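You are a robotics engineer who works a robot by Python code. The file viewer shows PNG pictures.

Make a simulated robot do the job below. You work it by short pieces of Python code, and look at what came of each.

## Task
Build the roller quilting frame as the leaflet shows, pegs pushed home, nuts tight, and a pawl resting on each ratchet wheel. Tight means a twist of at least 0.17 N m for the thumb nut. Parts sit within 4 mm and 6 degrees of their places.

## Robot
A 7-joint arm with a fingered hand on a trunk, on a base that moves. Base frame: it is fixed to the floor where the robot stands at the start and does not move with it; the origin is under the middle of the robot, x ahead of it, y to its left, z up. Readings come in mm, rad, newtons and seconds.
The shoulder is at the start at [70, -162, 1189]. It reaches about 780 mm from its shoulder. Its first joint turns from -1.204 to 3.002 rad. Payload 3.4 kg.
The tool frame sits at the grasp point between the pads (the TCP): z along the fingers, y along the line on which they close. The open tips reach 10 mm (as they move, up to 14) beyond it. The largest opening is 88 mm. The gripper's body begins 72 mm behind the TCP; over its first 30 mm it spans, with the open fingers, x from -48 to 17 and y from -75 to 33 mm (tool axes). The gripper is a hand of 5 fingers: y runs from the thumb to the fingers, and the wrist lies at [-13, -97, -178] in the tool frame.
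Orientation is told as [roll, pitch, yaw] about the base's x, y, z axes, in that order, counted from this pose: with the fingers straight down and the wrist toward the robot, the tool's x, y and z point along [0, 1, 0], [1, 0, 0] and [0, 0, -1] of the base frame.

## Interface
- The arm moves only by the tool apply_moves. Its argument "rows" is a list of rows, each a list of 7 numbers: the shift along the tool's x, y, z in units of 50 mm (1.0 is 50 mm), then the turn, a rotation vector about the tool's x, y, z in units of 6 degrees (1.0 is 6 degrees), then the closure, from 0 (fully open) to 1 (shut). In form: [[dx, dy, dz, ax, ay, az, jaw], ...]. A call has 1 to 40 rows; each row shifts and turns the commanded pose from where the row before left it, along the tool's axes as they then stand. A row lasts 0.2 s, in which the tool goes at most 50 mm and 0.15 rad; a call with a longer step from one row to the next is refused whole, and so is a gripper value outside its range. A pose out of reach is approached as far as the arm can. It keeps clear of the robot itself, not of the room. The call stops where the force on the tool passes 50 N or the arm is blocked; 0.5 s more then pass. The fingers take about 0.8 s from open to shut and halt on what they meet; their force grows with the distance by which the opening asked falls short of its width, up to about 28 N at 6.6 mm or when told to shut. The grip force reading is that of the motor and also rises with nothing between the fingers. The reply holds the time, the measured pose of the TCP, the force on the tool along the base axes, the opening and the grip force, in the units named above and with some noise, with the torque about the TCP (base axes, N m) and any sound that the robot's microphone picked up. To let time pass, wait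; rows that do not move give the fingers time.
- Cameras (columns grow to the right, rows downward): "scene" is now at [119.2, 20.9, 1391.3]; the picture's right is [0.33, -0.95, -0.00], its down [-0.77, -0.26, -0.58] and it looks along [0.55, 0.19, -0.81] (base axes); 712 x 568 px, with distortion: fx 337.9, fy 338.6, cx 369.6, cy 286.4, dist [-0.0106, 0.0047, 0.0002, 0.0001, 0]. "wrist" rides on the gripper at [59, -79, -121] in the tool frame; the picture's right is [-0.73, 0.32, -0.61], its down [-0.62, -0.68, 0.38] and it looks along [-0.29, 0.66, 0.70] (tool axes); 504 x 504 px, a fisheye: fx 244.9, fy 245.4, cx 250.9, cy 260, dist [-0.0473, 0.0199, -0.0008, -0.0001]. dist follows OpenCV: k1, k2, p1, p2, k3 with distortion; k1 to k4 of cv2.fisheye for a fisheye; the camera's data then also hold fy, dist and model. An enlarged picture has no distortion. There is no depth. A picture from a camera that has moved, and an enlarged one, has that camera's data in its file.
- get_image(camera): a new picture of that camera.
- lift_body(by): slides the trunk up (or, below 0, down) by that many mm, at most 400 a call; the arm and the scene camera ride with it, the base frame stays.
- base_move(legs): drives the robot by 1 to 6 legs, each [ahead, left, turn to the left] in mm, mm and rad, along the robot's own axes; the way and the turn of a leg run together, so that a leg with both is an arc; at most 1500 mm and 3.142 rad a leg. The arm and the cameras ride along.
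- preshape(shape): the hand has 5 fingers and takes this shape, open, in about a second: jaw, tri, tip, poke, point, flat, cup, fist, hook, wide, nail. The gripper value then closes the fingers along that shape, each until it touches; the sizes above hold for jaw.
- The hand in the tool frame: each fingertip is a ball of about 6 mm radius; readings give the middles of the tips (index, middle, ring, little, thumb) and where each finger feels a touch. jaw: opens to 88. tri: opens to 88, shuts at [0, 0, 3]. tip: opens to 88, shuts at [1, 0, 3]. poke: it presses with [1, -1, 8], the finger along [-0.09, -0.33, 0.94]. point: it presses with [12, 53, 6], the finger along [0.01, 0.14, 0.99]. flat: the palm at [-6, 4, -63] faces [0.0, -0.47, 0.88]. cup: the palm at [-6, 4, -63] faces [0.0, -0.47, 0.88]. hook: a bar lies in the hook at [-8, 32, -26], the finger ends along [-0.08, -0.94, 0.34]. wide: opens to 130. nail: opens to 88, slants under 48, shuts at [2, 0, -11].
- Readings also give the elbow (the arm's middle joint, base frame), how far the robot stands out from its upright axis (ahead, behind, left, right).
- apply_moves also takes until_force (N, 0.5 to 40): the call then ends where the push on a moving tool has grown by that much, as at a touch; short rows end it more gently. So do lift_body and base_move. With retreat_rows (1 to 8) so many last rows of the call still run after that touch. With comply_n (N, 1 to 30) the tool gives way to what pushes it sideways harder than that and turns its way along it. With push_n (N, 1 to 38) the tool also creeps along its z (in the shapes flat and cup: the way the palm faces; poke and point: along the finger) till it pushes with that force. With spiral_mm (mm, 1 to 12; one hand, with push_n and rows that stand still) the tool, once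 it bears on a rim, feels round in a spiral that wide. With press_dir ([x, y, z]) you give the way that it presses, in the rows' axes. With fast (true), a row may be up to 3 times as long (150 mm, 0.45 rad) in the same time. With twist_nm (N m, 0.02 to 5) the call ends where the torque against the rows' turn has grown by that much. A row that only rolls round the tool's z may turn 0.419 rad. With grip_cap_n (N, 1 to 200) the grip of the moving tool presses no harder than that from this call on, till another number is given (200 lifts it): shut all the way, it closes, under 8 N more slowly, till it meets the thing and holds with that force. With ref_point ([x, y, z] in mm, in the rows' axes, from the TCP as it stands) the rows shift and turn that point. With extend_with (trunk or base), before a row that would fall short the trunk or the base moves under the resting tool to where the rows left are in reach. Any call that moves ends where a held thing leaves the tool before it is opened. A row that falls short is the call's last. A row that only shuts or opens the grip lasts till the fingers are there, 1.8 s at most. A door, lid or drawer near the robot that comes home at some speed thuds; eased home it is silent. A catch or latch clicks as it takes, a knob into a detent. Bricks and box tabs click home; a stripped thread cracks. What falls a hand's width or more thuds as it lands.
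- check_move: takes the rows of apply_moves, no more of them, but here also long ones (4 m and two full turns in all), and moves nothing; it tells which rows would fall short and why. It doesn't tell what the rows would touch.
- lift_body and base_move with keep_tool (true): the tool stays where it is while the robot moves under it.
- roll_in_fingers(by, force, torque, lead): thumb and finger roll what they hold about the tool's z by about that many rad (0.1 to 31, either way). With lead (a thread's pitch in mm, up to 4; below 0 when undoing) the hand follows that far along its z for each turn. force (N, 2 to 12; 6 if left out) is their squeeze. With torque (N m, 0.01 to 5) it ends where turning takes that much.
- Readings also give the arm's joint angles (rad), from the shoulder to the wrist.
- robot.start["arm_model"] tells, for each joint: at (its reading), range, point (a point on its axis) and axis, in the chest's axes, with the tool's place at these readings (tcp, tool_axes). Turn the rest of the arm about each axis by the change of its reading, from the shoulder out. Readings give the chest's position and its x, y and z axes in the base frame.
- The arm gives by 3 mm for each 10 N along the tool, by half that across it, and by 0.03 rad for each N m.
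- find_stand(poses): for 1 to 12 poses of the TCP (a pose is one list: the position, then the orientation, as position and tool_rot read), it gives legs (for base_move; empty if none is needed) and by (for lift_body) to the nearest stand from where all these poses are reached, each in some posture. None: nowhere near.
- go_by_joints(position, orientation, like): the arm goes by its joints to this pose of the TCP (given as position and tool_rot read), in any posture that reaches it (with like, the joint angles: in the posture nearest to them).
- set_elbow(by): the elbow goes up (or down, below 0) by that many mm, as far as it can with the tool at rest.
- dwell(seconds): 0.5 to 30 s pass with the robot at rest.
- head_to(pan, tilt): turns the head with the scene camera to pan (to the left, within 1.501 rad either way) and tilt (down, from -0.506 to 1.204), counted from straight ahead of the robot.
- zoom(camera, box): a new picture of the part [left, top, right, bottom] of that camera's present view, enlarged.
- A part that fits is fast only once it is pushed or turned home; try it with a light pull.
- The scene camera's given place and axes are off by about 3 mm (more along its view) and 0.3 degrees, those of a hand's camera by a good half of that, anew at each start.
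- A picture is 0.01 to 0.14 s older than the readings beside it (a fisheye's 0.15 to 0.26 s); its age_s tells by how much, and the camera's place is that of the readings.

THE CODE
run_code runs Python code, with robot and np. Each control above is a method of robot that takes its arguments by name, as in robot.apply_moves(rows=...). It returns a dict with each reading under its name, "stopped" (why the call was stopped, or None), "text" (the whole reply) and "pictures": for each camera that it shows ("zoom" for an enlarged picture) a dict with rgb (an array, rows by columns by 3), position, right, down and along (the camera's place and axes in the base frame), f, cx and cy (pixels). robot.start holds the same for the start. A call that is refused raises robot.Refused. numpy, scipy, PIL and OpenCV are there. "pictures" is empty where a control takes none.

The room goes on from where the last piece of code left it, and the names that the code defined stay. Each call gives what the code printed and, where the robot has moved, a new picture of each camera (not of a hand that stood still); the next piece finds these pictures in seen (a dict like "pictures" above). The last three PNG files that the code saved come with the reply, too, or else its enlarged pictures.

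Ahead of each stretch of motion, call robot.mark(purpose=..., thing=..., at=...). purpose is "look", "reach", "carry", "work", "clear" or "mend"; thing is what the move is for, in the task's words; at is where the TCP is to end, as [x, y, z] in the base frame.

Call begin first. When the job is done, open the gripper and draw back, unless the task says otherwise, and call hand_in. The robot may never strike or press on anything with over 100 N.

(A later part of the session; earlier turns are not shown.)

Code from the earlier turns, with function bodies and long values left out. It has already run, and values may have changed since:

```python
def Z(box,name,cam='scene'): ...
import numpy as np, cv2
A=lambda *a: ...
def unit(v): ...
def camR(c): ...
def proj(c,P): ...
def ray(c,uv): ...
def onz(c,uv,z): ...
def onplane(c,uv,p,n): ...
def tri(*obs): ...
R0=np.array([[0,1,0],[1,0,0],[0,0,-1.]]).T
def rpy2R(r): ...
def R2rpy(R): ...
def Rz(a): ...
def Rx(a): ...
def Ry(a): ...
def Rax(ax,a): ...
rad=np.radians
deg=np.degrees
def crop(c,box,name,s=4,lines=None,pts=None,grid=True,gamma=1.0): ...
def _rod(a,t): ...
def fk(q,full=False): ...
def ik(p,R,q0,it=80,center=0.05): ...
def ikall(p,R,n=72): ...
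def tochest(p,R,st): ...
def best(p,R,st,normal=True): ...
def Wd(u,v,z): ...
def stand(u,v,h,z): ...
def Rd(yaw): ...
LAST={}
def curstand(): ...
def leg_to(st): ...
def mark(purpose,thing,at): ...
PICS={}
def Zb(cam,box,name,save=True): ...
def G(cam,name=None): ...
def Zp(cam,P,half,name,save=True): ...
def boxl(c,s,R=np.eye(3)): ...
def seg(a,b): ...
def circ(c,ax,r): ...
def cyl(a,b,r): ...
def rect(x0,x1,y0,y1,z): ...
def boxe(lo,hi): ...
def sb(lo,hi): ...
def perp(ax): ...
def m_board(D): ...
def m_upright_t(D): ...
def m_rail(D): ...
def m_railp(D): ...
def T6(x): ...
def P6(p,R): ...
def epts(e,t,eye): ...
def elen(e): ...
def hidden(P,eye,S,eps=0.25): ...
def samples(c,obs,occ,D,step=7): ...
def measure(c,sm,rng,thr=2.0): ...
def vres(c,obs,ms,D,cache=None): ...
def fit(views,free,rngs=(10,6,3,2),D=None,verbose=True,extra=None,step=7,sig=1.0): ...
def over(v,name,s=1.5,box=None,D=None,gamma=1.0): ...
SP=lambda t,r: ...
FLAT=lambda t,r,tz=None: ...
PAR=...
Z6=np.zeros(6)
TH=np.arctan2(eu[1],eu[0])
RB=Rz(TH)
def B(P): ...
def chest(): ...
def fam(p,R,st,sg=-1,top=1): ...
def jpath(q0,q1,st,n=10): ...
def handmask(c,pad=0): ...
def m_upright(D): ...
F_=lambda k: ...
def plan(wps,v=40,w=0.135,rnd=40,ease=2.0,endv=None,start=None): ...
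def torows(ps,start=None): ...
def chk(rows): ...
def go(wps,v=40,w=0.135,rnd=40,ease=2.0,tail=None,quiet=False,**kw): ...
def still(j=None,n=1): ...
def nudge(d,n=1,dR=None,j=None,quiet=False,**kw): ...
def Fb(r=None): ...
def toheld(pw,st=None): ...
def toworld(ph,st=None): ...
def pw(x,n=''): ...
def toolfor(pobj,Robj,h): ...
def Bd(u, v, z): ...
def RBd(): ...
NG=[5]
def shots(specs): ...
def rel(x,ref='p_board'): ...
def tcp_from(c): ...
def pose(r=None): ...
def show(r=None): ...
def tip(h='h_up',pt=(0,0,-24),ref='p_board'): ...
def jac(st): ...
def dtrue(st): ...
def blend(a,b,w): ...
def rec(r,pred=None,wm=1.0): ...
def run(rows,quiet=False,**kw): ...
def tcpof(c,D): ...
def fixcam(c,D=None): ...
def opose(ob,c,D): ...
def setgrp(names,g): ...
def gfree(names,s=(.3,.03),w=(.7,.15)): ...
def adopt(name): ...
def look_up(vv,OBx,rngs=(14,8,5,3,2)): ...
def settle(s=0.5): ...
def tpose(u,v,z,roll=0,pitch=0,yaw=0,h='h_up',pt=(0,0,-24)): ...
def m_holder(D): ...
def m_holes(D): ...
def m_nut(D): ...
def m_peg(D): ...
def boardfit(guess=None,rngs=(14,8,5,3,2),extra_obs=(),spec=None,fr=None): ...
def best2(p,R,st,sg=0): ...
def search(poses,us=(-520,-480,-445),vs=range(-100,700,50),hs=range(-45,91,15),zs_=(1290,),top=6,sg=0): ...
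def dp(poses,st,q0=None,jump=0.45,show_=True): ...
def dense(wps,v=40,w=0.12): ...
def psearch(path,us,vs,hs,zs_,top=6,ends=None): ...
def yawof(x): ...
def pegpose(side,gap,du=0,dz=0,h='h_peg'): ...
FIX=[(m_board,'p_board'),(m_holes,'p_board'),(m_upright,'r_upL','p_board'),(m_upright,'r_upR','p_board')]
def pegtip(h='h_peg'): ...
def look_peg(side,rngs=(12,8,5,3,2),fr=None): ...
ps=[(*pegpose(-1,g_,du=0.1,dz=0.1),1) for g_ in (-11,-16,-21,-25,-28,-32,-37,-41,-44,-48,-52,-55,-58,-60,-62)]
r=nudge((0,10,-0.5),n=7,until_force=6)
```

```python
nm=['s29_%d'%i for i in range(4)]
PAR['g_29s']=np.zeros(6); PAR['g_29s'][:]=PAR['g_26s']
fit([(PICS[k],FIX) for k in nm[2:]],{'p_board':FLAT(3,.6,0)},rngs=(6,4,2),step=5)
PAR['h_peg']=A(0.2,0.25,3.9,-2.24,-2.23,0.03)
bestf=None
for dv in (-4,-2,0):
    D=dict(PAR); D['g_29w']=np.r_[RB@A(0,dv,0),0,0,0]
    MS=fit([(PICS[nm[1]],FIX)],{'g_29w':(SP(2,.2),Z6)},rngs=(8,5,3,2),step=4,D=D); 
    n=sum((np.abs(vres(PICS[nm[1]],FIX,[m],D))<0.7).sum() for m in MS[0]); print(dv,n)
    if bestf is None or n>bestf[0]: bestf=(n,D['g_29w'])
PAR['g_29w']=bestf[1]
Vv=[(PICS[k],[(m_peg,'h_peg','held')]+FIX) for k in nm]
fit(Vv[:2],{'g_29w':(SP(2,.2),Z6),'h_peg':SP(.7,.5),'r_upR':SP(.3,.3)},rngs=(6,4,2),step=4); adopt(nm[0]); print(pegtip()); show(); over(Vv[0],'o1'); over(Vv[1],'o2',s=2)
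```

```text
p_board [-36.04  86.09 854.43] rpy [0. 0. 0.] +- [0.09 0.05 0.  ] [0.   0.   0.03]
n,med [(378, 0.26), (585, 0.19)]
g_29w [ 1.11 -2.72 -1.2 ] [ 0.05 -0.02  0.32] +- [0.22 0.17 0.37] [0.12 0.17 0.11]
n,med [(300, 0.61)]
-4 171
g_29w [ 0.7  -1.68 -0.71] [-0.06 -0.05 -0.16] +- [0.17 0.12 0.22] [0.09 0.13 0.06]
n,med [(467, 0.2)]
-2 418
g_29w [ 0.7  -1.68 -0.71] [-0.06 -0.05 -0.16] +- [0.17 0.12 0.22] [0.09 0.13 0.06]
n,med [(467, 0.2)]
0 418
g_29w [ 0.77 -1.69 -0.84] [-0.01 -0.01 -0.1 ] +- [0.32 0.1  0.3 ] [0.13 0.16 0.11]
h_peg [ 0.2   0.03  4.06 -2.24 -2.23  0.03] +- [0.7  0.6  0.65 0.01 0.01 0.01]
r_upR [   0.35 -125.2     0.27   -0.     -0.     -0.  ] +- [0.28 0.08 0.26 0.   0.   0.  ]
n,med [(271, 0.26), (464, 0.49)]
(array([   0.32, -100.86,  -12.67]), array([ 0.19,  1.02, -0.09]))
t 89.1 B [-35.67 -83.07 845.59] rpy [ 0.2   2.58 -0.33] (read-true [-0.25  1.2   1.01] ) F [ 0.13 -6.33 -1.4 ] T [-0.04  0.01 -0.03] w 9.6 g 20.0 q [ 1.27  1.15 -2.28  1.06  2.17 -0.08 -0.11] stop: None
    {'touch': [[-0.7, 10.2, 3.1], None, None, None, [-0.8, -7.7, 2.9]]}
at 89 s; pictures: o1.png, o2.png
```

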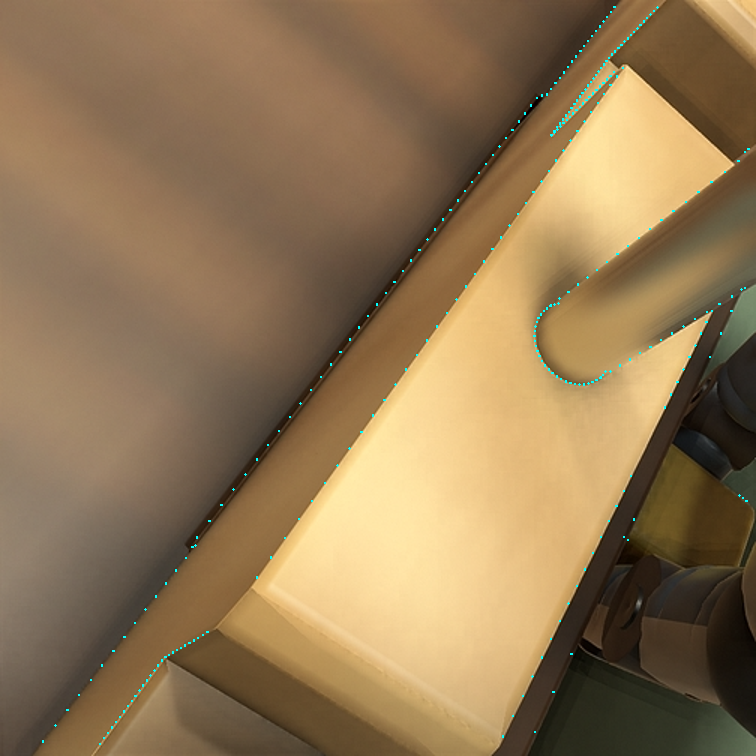

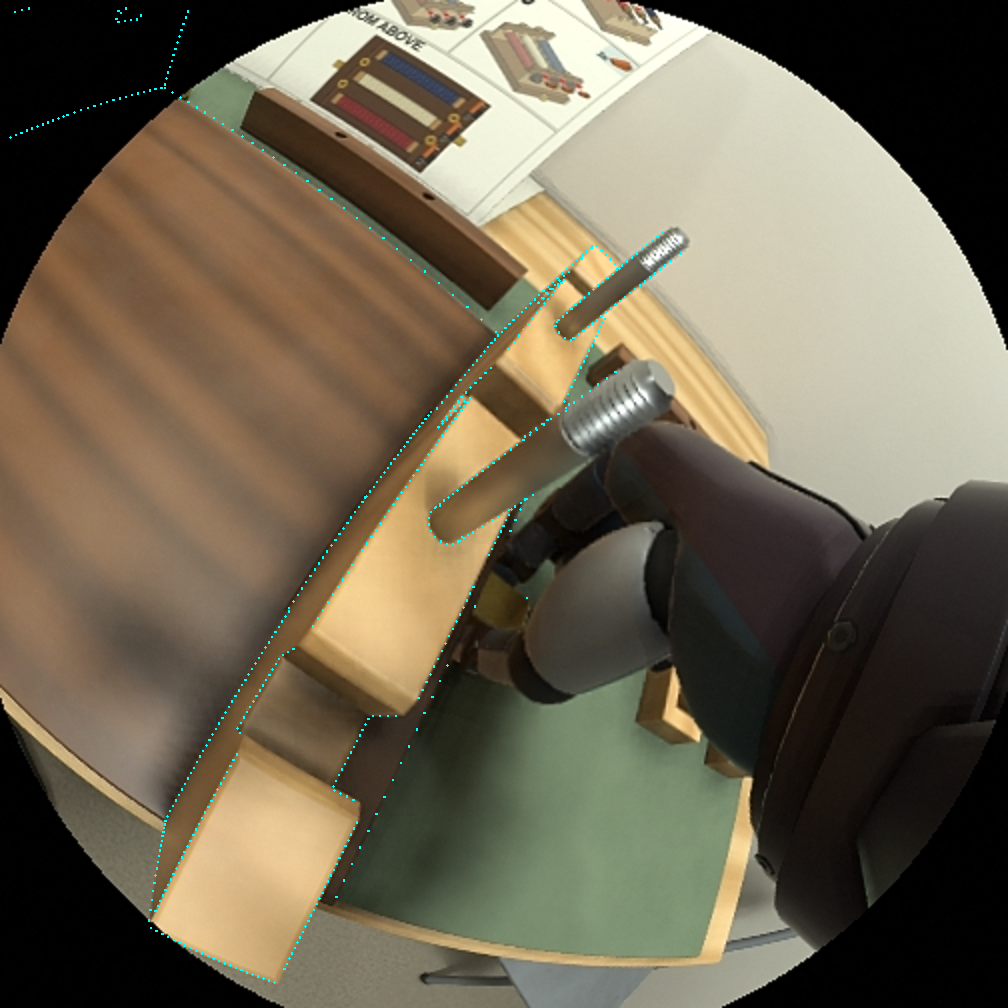

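```python
def wfit(nm,obs,fr=None,dirs=((0,0,0),),sig=(1.2,.2),rngs=(8,5,3,2)):
    """find the hand pose from the plain wrist picture first"""
    k=[k for k in nm if PICS[k].get('model')=='fisheye'][0]; g=PICS[k]['wg']; bestf=None
    for d in dirs:
        D=dict(PAR); D[g]=np.r_[RB@A(d),0,0,0]
        MS=fit([(PICS[k],obs)],{g:(SP(*sig),Z6)},rngs=rngs,step=4,D=D,verbose=False)
        n=sum((np.abs(vres(PICS[k],obs,[m],D))<0.7).sum() for m in MS[0])
        if bestf is None or n>bestf[0]: bestf=(n,D[g])
    PAR[g]=bestf[1]; return bestf[0]
r=nudge((0,-3.2,0.5),n=3,); r=run(still(1,3))
nm=shots([('wrist',None,0),('scene',Bd(0,0,0),105)])
fit([(PICS[nm[1]],FIX)],{'p_board':FLAT(3,.6,0)},rngs=(6,4,2),step=5)
wfit(nm,FIX,dirs=[(0,0,0),(0,1.5,0),(0,-1.5,0)]); adopt(nm[0]); print(pegtip())
```

```text
t 89.9 B [-35.62 -86.02 846.14] rpy [ 0.22  2.58 -0.33] (read-true [0.22 2.3  0.26] ) F [-1.14 -2.92 -2.2 ] T [-0.02 -0.02 -0.02] w 9.7 g 19.2 q [ 1.25  1.15 -2.24  1.05  2.17 -0.09 -0.13] stop: None
    {'touch': [[0.2, 9.1, 2.3], None, None, None, [0.1, -8.9, 2.5]]}
t 90.6 B [-35.56 -85.83 846.18] rpy [ 0.24  2.58 -0.33] (read-true [0.31 1.87 0.22] ) F [-0.69 -3.34 -1.6 ] T [ 0.01 -0.   -0.01] w 9.7 g 20.0 q [ 1.24  1.15 -2.23  1.04  2.17 -0.1  -0.14] stop: None
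    {'touch': [[0.2, 8.9, 3.3], None, None, None, [-0.1, -9.6, 3.1]]}
p_board [-36.12  85.71 854.43] rpy [0.   0.   0.05] +- [0.13 0.08 0.  ] [0.   0.   0.05]
n,med [(595, 0.25)]
(array([   0.36, -101.95,  -12.41]), array([ 0.22,  1.06, -0.03]))
at 91 s; pictures: scene, wrist, 388_zoom.png
```

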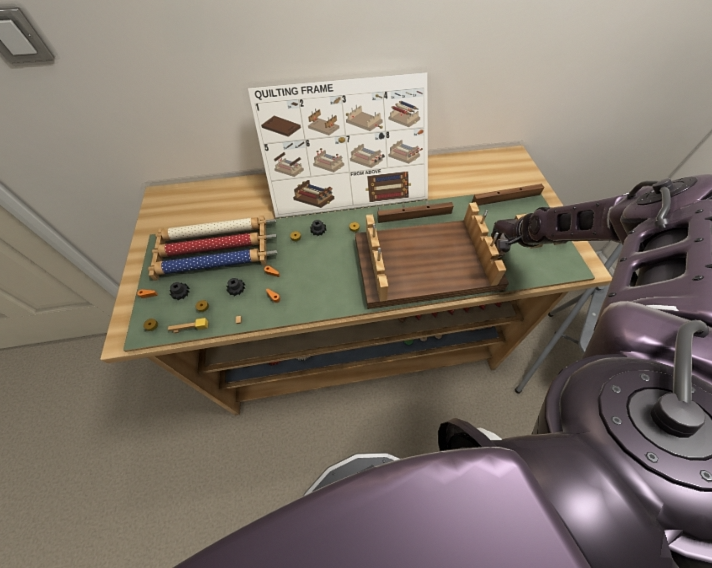

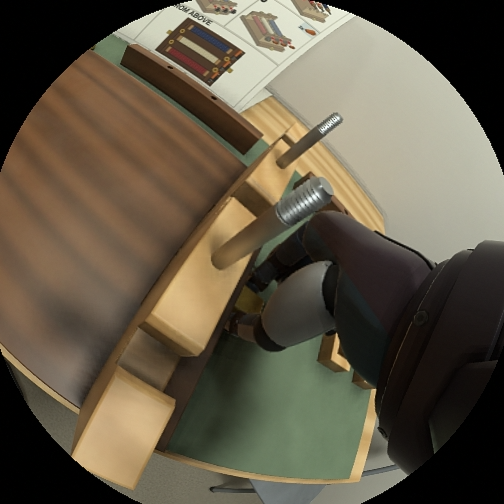

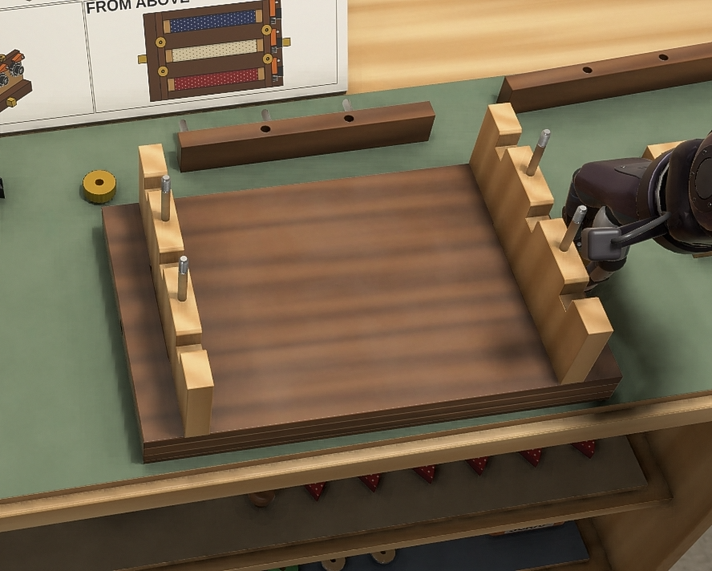

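```python
r=nudge((0,-5.5,0),n=3); r=run(still(1,3))
nm=shots([('wrist',None,0),('scene',Bd(0,0,0),105)])
fit([(PICS[nm[1]],FIX)],{'p_board':FLAT(3,.6,0)},rngs=(6,4,2),step=5)
wfit(nm,FIX,dirs=[(0,0,0),(0,1.5,0),(0,3,0),(0,-1.5,0)]); adopt(nm[0]); print(pegtip())
```

```text
t 91.7 B [-35.51 -89.92 846.06] rpy [ 0.25  2.61 -0.23] (read-true [0.09 1.39 2.04] ) F [-1.37  2.65 -2.9 ] T [ 0.02 -0.01  0.06] w 9.6 g 19.9 q [ 1.19  1.17 -2.14  1.02  2.19 -0.13 -0.19] stop: None
    {'touch': [[0.6, 9.4, 3.4], None, None, None, [0.9, -8.8, 3.3]]}
t 92.4 B [-35.51 -89.86 846.25] rpy [ 0.27  2.61 -0.23] (read-true [0.01 0.94 1.85] ) F [-0.48  2.32 -2.04] T [-0.05 -0.01  0.06] w 9.9 g 20.5 q [ 1.19  1.17 -2.14  1.02  2.19 -0.13 -0.19] stop: None
    {'touch': [[1.0, 9.1, 2.7], None, None, None, [0.8, -9.3, 3.4]]}
p_board [-36.1   85.64 854.43] rpy [0.   0.   0.05] +- [0.13 0.08 0.  ] [0.   0.   0.05]
n,med [(601, 0.25)]
(array([   0.29, -106.66,  -12.15]), array([ 0.17,  1.03, -0.02]))
at 92 s; pictures: scene, wrist, 396_zoom.png
```

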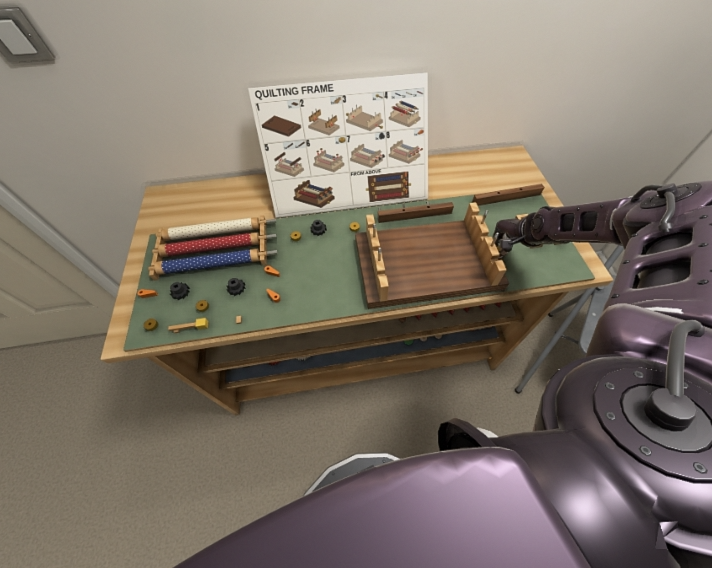

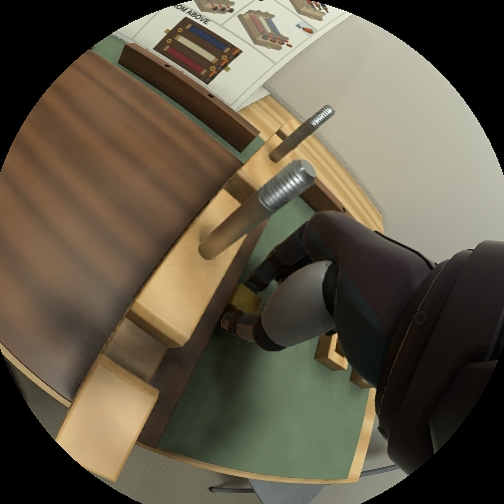

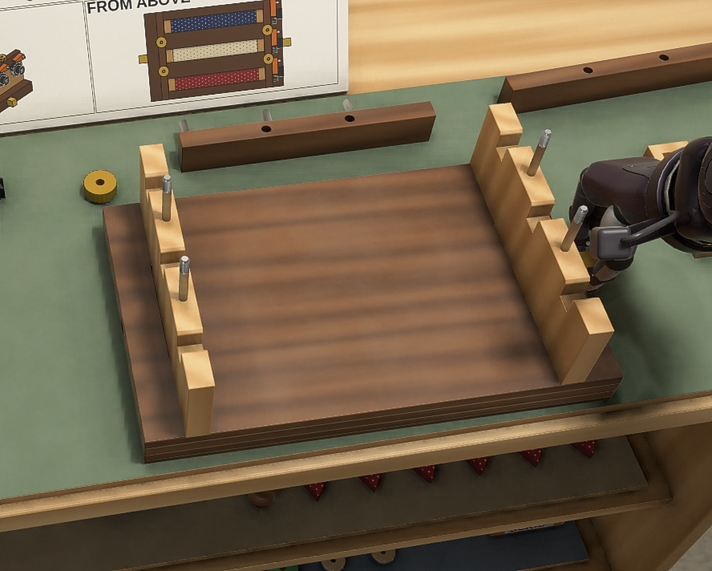

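```python
P=toworld(PAR['h_peg']); Zp('wrist',P[:3]+RB@A(0,8,0),42,'u1',False); setgrp(['u1'],str(NG[0])); PICS['u1']['st']=PICS[nm[0]]['st']; PICS['u1']['mask']=None
Vv=[(PICS['u1'],[(m_peg,'h_peg','held')]+FIX)]
over(Vv[0],'o1',gamma=0.55); crop(PICS['u1'],(0,0,504,504),'o2',s=1.5,gamma=0.5,grid=False)
```

```text
at 92 s; pictures: o1.png, o2.png
```

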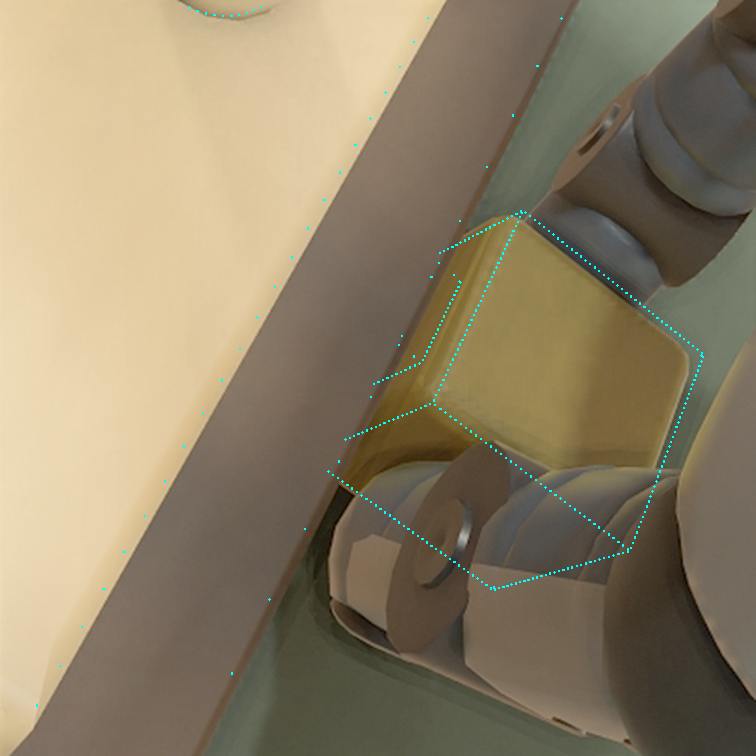

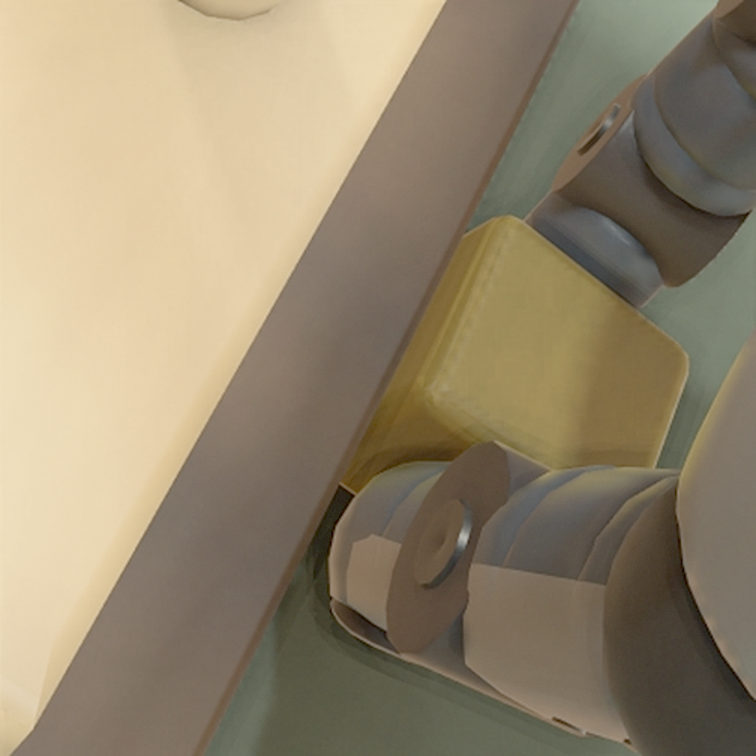

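```python
def pegstate():
    P=toworld(PAR['h_peg'])
    nm=shots([('wrist',None,0),('scene',Bd(0,0,0),105),('wrist',P[:3]+RB@A(0,8,0),55)]); PICS[nm[2]]['mask']=None
    fit([(PICS[nm[1]],FIX)],{'p_board':FLAT(3,.6,0)},rngs=(6,4,2),step=5,verbose=False)
    wfit(nm,FIX,dirs=[(0,0,0),(0,1.5,0),(0,3,0),(0,-1.5,0)])
    Vv=[(PICS[nm[0]],FIX),(PICS[nm[2]],[(m_peg,'h_peg','held')]+FIX)]
    fit(Vv,{PICS[nm[0]]['wg']:(SP(1.5,.2),Z6),'h_peg':[1.5,.3,.3,.005,.005,.005]},rngs=(14,8,4,2),step=4,verbose=False)
    adopt(nm[0]); print('board',B(PAR['p_board'][:3]),'h',PAR['h_peg'][:3],'tip',pegtip()); over(Vv[1],'o1',gamma=0.55)
pegstate()
r=nudge((-0.4,5,-1.6),n=4); r=run(still(1,3)); pegstate()
```

```text
board [-36.1   85.64 854.43] h [ 1.01 -0.41  4.41] tip (array([  -0.21, -105.39,  -12.6 ]), array([0.36, 1.02, 0.1 ]))
t 93.5 B [-35.9  -84.   844.37] rpy [ 0.38  2.6  -0.14] (read-true [ 0.13 -0.96  0.93] ) F [-0.13 -0.59 -0.8 ] T [-0.01 -0.01  0.  ] w 9.9 g 20.0 q [ 1.23  1.16 -2.2   1.04  2.17 -0.1  -0.14] stop: None
    {'touch': [[0.2, 9.1, 2.5], None, None, None, [1.0, -8.7, 3.5]]}
t 94.1 B [-35.95 -84.09 844.5 ] rpy [ 0.38  2.6  -0.16] (read-true [ 0.1  -0.76  0.7 ] ) F [-0.14 -0.38 -0.22] T [ 0.01 -0.01  0.01] w 9.8 g 20.4 q [ 1.23  1.16 -2.2   1.04  2.17 -0.1  -0.14] stop: None
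    {'touch': [[0.2, 9.7, 3.0], None, None, None, [1.2, -8.5, 3.5]]}
board [-36.09  85.6  854.43] h [-0.08 -0.27  4.28] tip (array([  -0.45, -102.51,  -12.9 ]), array([0.38, 1.07, 0.04]))
at 94 s; pictures: scene, wrist, o1.png
```

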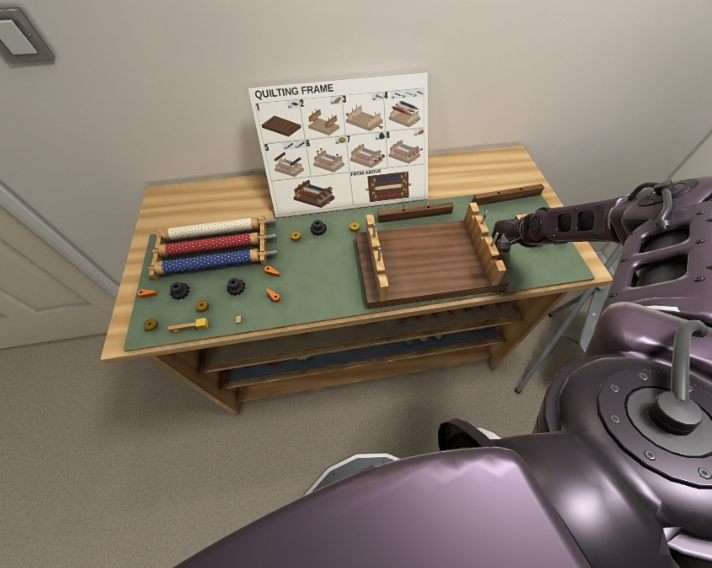

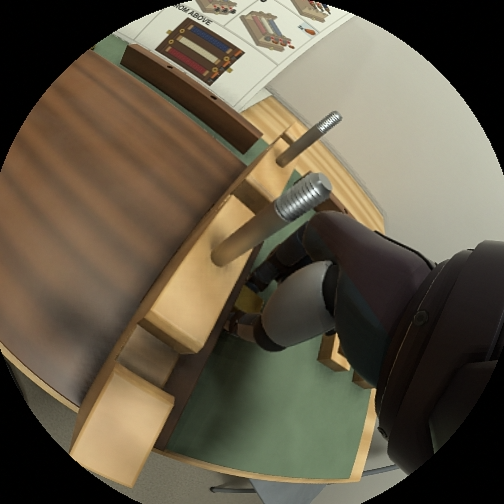

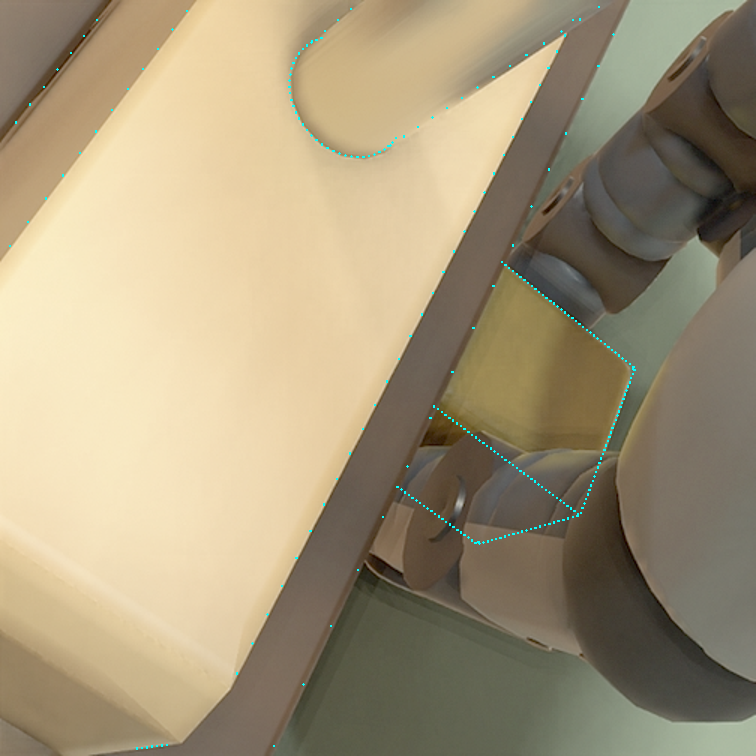

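```python
r=nudge((0,6.5,0),n=4); r=run(still(1,3)); pegstate()
```

```text
t 95.1 B [-36.63 -83.19 845.84] rpy [ 0.24  2.54 -0.57] (read-true [ 0.04  0.14 -0.04] ) F [ 1.09 -8.22  1.7 ] T [-0.02  0.01 -0.03] w 9.7 g 20.0 q [ 1.28  1.14 -2.29  1.06  2.16 -0.07 -0.09] stop: None
    {'touch': [[0.4, 10.6, 3.0], None, None, None, [-1.3, -7.5, 3.1]]}
t 95.8 B [-36.63 -83.18 845.84] rpy [ 0.24  2.54 -0.57] (read-true [ 0.06  0.23 -0.04] ) F [ 0.34 -8.09  1.43] T [-0.06 -0.02 -0.05] w 9.7 g 19.7 q [ 1.28  1.14 -2.29  1.06  2.16 -0.07 -0.09] stop: None
    {'touch': [[0.1, 10.3, 2.8], None, None, None, [-0.8, -8.1, 3.3]]}
board [-36.1   85.69 854.43] h [-1.53 -0.02  4.09] tip (array([   0.19, -102.19,  -13.49]), array([ 0.27,  1.06, -0.3 ]))
at 96 s; pictures: scene, wrist, o1.png
```

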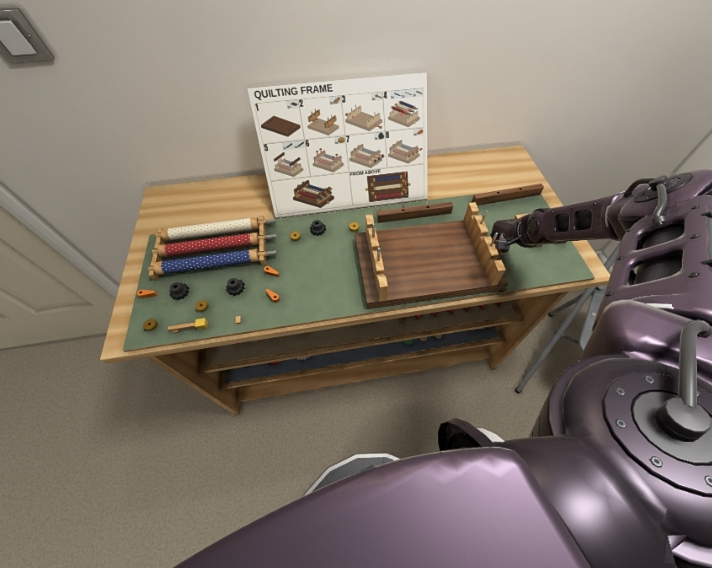

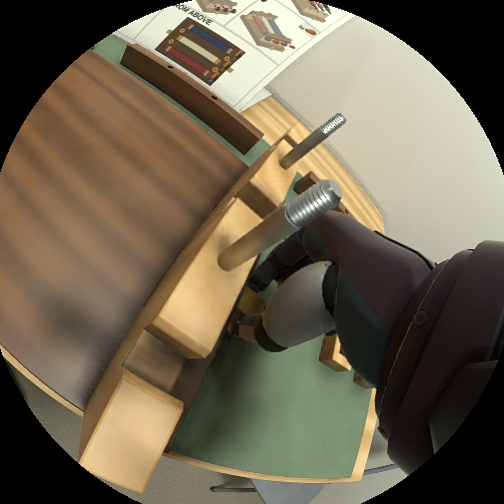

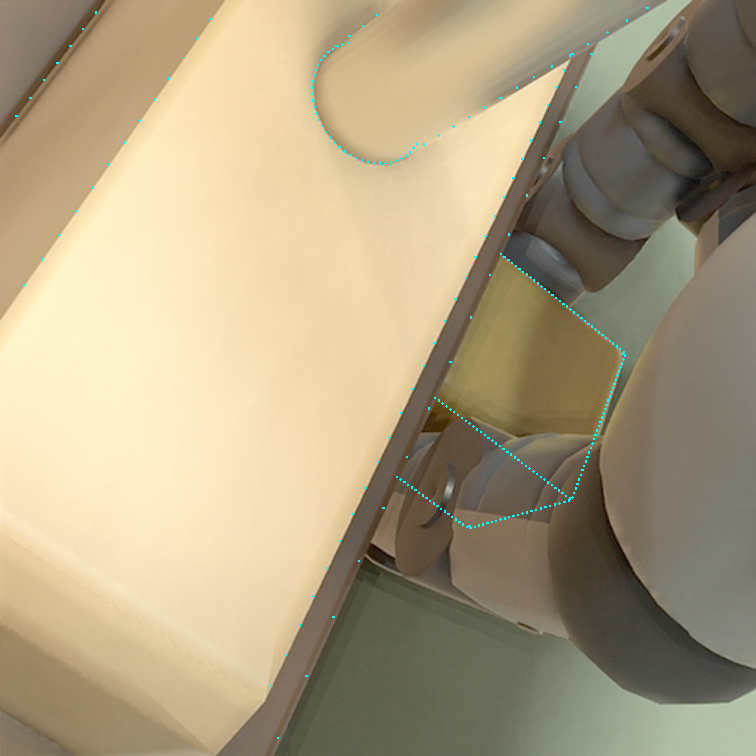

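```python
p,R=pose(); mark('clear','peg',p+RB@A(0,-40,60))
q1=p+RB@A(0,-4.5,-0.5)
run(torows([(p+RB@A(0,-2.5,0),R,1),(q1,R,1),(q1,R,0.62)]),grip_cap_n=20)
go([(q1+RB@A(0,-22,12),None,0.58),(q1+RB@A(-10,-40,70),None,0.58)],v=30,rnd=15)
PAR['r_pegR']=P6(A(0,-169.4,-12),np.eye(3))
nm=shots([('wrist',Bd(0,-165,-10),45),('wrist',None,0),('scene',Bd(0,0,0),105)])
wfit(nm,FIX); Vv=[(PICS[k],[(m_peg,'r_pegR','p_board')]+FIX) for k in nm]
fit(Vv,{'r_pegR':[.5,2,.5,.01,.02,.01],'p_board':FLAT(.5,.2,0),**gfree(nm)},rngs=(8,4,2),step=4); over(Vv[0],'o1',gamma=.6)
path3=dense([(Wd(-122,601,840),Rd(0)),(Wd(-122,601,900),Rd(0)),(Wd(-90,460,920),Rd(90)),(Wd(-35,325,900),Rd(180)),(Wd(-35,325,846),Rd(180)),(Wd(-35,253,846),Rd(180))])
psearch(path3,(-600,-560,-520,-480),range(50,450,40),(30,45,60,75,90),(1290,));
```

```text
t 97.7 B [-36.12 -83.02 845.25] rpy [ 0.38  2.58 -0.28] (read-true [-0.23  0.12  0.15] ) F [-1.04 -0.08  0.6 ] T [-0.01 -0.03  0.  ] w 35.3 g 0.1 q [ 1.23  1.15 -2.22  1.04  2.16 -0.1  -0.13] stop: None
t 99.3 B [ -45.96 -127.68  914.14] rpy [ 0.37  2.57 -0.29] (read-true [-0.88 -0.01 -0.64] ) F [-0.5  -0.91  0.6 ] T [-0.01  0.05  0.01] w 37.3 g 0.3 q [ 1.36  1.36 -2.09  1.15  1.97 -0.3  -0.12] stop: None
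r_pegR [  -0.13 -169.47  -12.22   -0.01    0.      0.  ] +- [0.27 0.09 0.42 0.01 0.01 0.01]
p_board [-36.01  86.34 854.43] rpy [0.   0.   0.04] +- [0.32 0.31 0.  ] [0.   0.   0.05]
g_35w [ 0.32 -0.67 -1.29] [-0.1  -0.    0.05] +- [0.38 0.33 0.37] [0.09 0.13 0.09]
g_35s [-0.04 -0.11  0.21] [-0.02 -0.01 -0.01] +- [0.26 0.27 0.25] [0.02 0.02 0.03]
n,med [(222, 0.38), (404, 0.62), (755, 0.24)]
   (0.23, (-520, 90, 75, 1290), array([ 1.2,  0.2, -2.2,  0.6,  1.2, -1.1,  2.1]), array([ 1.1,  1.3, -2. ,  1.1,  2.5, -1.1, -2.5]))
   (0.23, (-480, 50, 90, 1290), array([ 1.3,  0.5, -2.2,  0.7,  1.3, -1.1,  2.2]), array([-0.2,  1.5, -0.7,  1.3,  2.5, -1. , -2.4]))
   (0.22, (-520, 130, 60, 1290), array([ 1.2, -0. , -2.2,  0.5,  1.2, -1.1,  2. ]), array([ 1.3,  1. , -2.2,  1.1,  2.5, -1.1, -2.5]))
   (0.2, (-520, 130, 75, 1290), array([ 1.3,  0.4, -2.2,  1. ,  1.1, -1.1,  2.3]), array([ 1. ,  1.4, -2. ,  1.2,  2.5, -1.1, -2.6]))
   (0.2, (-520, 170, 60, 1290), array([ 1.3,  0.1, -2.3,  1. ,  1.1, -1.1,  2.3]), array([ 1.2,  1.1, -2.1,  1.2,  2.4, -1.1, -2.5]))
   (0.2, (-520, 210, 45, 1290), array([ 1.3, -0.1, -2.3,  0.9,  1. , -1.2,  2.2]), array([ 1.3,  0.9, -2.2,  1.1,  2.4, -1.2, -2.5]))
at 99 s; pictures: scene, wrist, o1.png
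```

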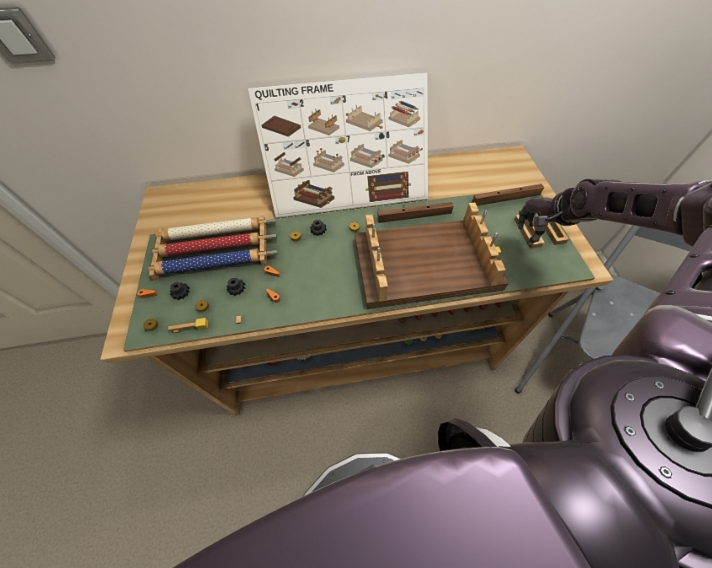

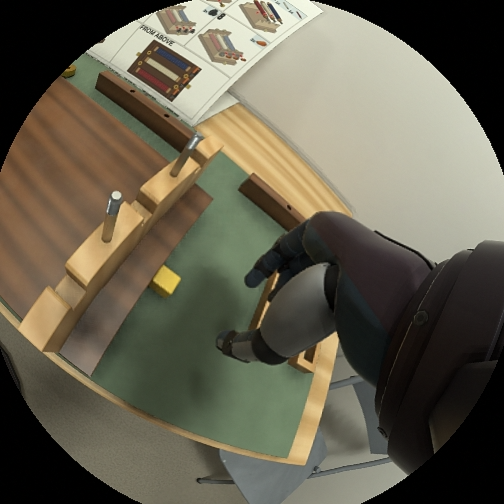

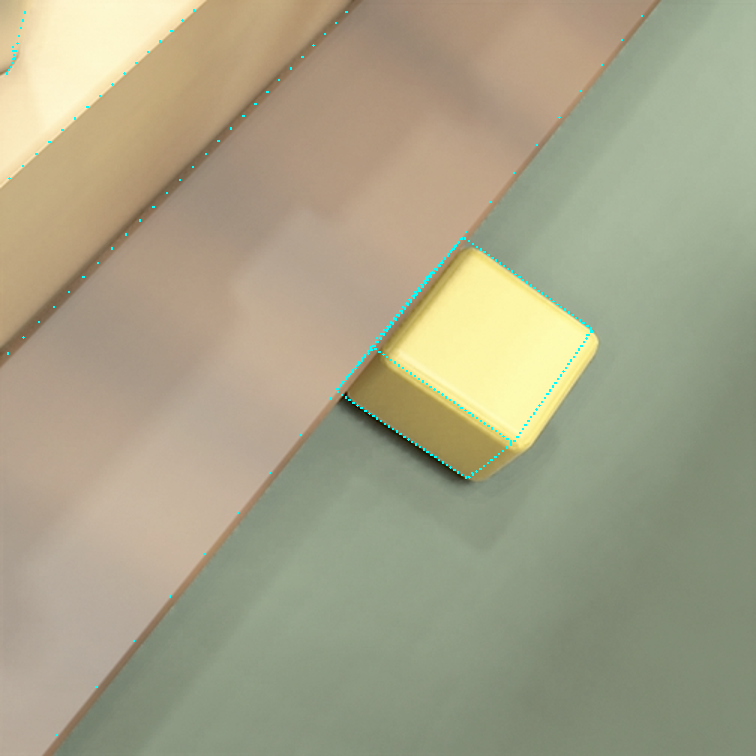

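```python
def relpose(p,R,st_from,st_to):
    """the pose now (at st_from) that the drive to st_to turns into (p,R)"""
    pc,Rc=tochest(p,R,st_to); Q=Rz(st_from[2]); return Q@pc+A(st_from[0],st_from[1],st_from[3]),Q@Rc
def chest_to_stand(st):
    c=chest(); x,y,h=LAST['robot x, y, heading']; d=Rz(-c[2])@A(st[0]-c[0],st[1]-c[1],0); t=st[2]-c[2]; d=d[:2]
    if abs(t)>1e-4:
        V_=np.array([[np.sin(t),-(1-np.cos(t))],[1-np.cos(t),np.sin(t)]])/t; d=np.linalg.solve(V_,d)
    return [float(d[0]),float(d[1]),float(t)]
def drive(st,**kw):
    r=rec(robot.base_move(legs=[chest_to_stand(st)],**kw)); show(); c=chest(); print('stand',B(A(c[0],c[1],c[3])),round(deg(c[2]-TH),1)); return r
def sweep(st_to,p=None,R=None,n=5):
    c=chest(); leg=chest_to_stand(st_to); 
    if p is None: p,R=pose()
    pc,Rc=tochest(p,R,c); out=[]
    for s in np.linspace(0,1,n+1):
        t=leg[2]*s; d=A(leg[:2])*s
        if abs(t)>1e-6: d=np.array([[np.sin(t),-(1-np.cos(t))],[1-np.cos(t),np.sin(t)]])/t@d
        b=A(c[0],c[1],c[3])+Rz(c[2])@A(*d,0); out.append((B(b)[:2].round(0).tolist(),B(b+Rz(c[2]+t)@pc).round(0).tolist()))
    return out
S3=stand(-510,160,61,1289)
print(dp(path3,S3)[0])
pp=PAR['p_pg1'][:3].copy(); Rp=Rz(yawof(PAR['p_pg1']))@R0
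pa,Ra=relpose(pp+RB@A(-10,-30,110),Rz(rad(8))@Rp,chest(),S3); print(B(pa),deg(R2rpy(RB.T@Ra)),sweep(S3,pa,Ra))
p,R=pose()
ps=plan([(Wd(-50,-125,990),None,0.58),(Wd(-40,240,990),Rd(-28),0.58),(pa,Ra,0.58)],v=45,rnd=[40,60])
rows=torows(ps); print(len(rows),chk(rows)); print(np.array([B(x[0]) for x in ps]).round(0).tolist())
```

```text
[-122.  601.  840.] [ 1.3   0.12 -2.28  0.94  1.13 -1.16  2.28] [ 363. -173.  -99.] 0.26
   [-116.  573.  904.] [ 1.52  0.37 -2.28  1.48  0.91 -1.16  2.26] [ 364. -251.  -33.] 0.25
   [-104.  521.  911.] [ 1.33  0.81 -1.96  1.81  0.49 -1.01  1.68] [ 291. -366.  -66.] 0.41
   [-88. 458. 918.] [ 0.65  1.1  -1.07  1.84  0.97 -0.7   0.23] [ 178. -424. -120.] 0.68
   [-68. 407. 912.] [ 1.16  1.21 -1.75  1.63  2.06 -0.59 -1.13] [ 192. -438.  -58.] 0.8
   [-48. 357. 905.] [ 1.43  1.12 -2.16  1.39  2.47 -0.95 -1.97] [ 223. -427.  -37.] 0.39
   [-35. 253. 846.] [ 1.21  1.16 -2.13  1.26  2.39 -1.09 -2.44] [ 200. -433.  -65.] 0.32
0.19927399803174994
[-51.99 312.95 942.68] [  0.    0.  -37.2] [([-611.0, 298.0], [-52.0, 313.0, 943.0]), ([-600.0, 264.0], [-51.0, 368.0, 943.0]), ([-584.0, 233.0], [-58.0, 423.0, 943.0]), ([-563.0, 205.0], [-75.0, 477.0, 943.0]), ([-539.0, 180.0], [-99.0, 526.0, 943.0]), ([-510.0, 160.0], [-132.0, 572.0, 943.0])]
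14 every row is in reach
fingertips at the last pose, as now bent (base frame): [[500.0, 366.0, 940.0], [472.0, 371.0, 983.0], [464.0, 360.0, 990.0], [460.0, 352.0, 995.0], [455.0, 387.0, 941.0]]
[[-47.0, -127.0, 926.0], [-48.0, -126.0, 960.0], [-49.0, -97.0, 989.0], [-48.0, -53.0, 990.0], [-47.0, -9.0, 990.0], [-46.0, 36.0, 990.0], [-44.0, 80.0, 990.0], [-43.0, 124.0, 990.0], [-42.0, 168.0, 990.0], [-41.0, 212.0, 988.0], [-43.0, 255.0, 977.0], [-48.0, 287.0, 959.0], [-51.0, 306.0, 947.0], [-52.0, 313.0, 943.0]]
at 99 s; pictures: scene, wrist
```

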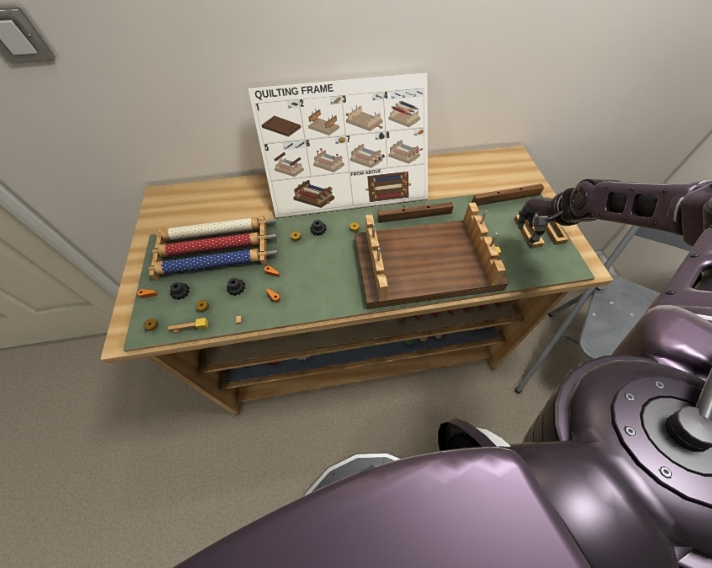

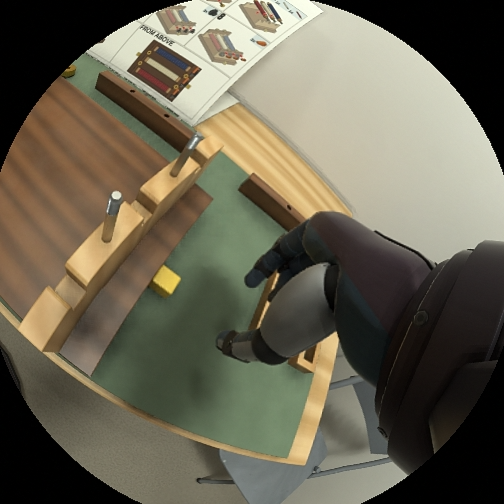

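```python
mark('reach','peg',pp+A(0,0,5))
r=run(rows); drive(S3)
ps=plan([(pp+A(0,0,30),Rp,0.58)],v=35)
rows=torows(ps); print(len(rows),chk(rows+torows([(pp+A(0,0,4),Rp,0.6)],start=ps[-1][:2])))
```

```text
t 102.5 B [-49.71 314.03 944.5 ] rpy [  0.22   0.18 -37.4 ] (read-true [ 0.64 -0.3   0.  ] ) F [ 0.25  1.17 -0.4 ] T [ 0.01 -0.   -0.03] w 37.4 g 0.1 q [ 1.61  0.35 -2.24  1.56  1.06 -1.32  2.36] stop: None
t 105.0 B [-128.02  571.34  944.75] rpy [0.23 0.07 8.16] (read-true [-0.69  0.23 -0.05] ) F [-0.36 -0.23 -0.2 ] T [-0.   -0.01  0.03] w 37.4 g 0.0 q [ 1.61  0.35 -2.24  1.56  1.06 -1.32  2.35] stop: None
stand [-510.64  161.48 1285.9 ] 60.6
5 every row is in reach
fingertips at the last pose, as now bent (base frame): [[373.0, 647.0, 836.0], [348.0, 634.0, 879.0], [348.0, 619.0, 886.0], [350.0, 611.0, 891.0], [325.0, 636.0, 837.0]]
at 105 s; pictures: scene, wrist
```

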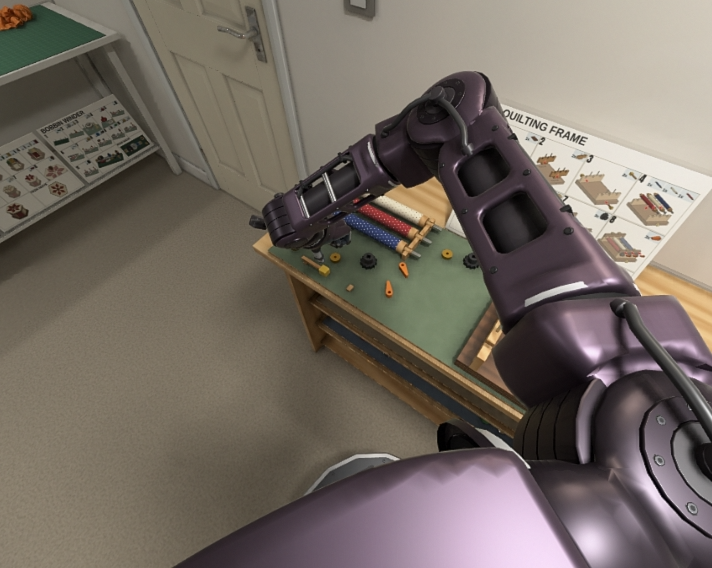

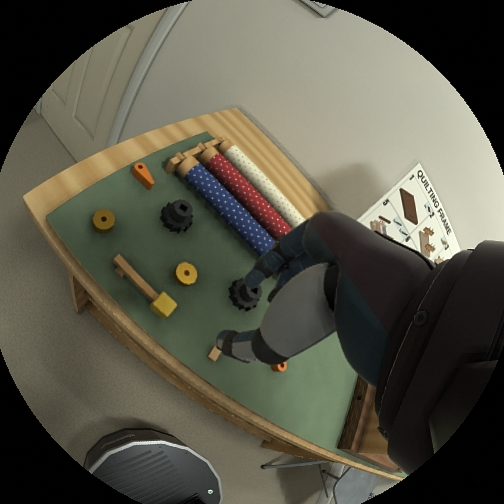

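```python
nmA=shots([('wrist',Wd(-28,662,838),42),('wrist',Wd(-22,745,835),42),('wrist',Wd(80,700,850),50),('wrist',Wd(-60,660,835),90),('wrist',None,0),('scene',Wd(-30,480,838),59),('scene',Wd(90,400,845),59),('wrist',Wd(80,620,850),75)])
OBn=[(m_peg,'p_pg1')]+[(m_nut,'p_n%d'%i) for i in (1,2,3,4)]
fit([(PICS[k],OBn) for k in nmA],gfree(nmA),rngs=(10,6,3,2),step=4); adopt(nmA[0])
r=go([(pp+A(0,0,30),Rp,0.66)],v=35,tail=still(0.66,1))
nm=shots([('wrist',pp+RB@A(10,25,0),80),('wrist',None,0)]); nmB=nm
Vv=[(PICS[k],OBn) for k in nm]
fit(Vv,gfree(nm,w=(1.2,.2)),rngs=(12,8,5,3,2),step=4); adopt(nm[0]); show()
for n,P,h_ in [('t7',Wd(-22,745,835),42),('t8',Wd(-28,662,838),42),('t9',Wd(60,720,850),50)]: Zp('wrist',P,h_,n,False)
setgrp(['t7','t8','t9'],str(NG[0]))
for k in ['t7','t8','t9']: PICS[k]['st']=PICS[nm[0]]['st']
over(Vv[0],'o1')
```

```text
g_36w [0.81 1.21 0.71] [ 0.14 -0.06  0.01] +- [0.3  0.33 0.43] [0.12 0.13 0.09]
g_36s [0.13 0.24 0.19] [ 0.04 -0.02  0.  ] +- [0.26 0.26 0.27] [0.02 0.02 0.02]
n,med [(46, 0.32), (272, 0.4), (117, 0.33), (108, 0.4), (82, 0.43), (26, 0.88)]
t 107.2 B [-122.3   597.95  863.68] rpy [-0.14  0.31  0.42] (read-true [ 0.31 -0.01 -0.28] ) F [ 0.61 -0.03  0.1 ] T [ 0.01 -0.01  0.03] w 28.9 g 0.1 q [ 1.36  0.18 -2.19  1.09  1.08 -1.25  2.29] stop: None
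g_37w [0.11 2.17 1.86] [ 0.15  0.06 -0.04] +- [0.22 0.15 0.34] [0.17 0.17 0.11]
n,med [(284, 0.37), (161, 0.38)]
t 107.2 B [-121.74  600.05  865.54] rpy [0.01 0.34 0.39] (read-true [-0.26 -2.11 -2.14] ) F [ 0.61 -0.03  0.1 ] T [ 0.01 -0.01  0.03] w 28.9 g 0.1 q [ 1.36  0.18 -2.19  1.09  1.08 -1.25  2.29] stop: None
at 107 s; pictures: scene, wrist, o1.png
```

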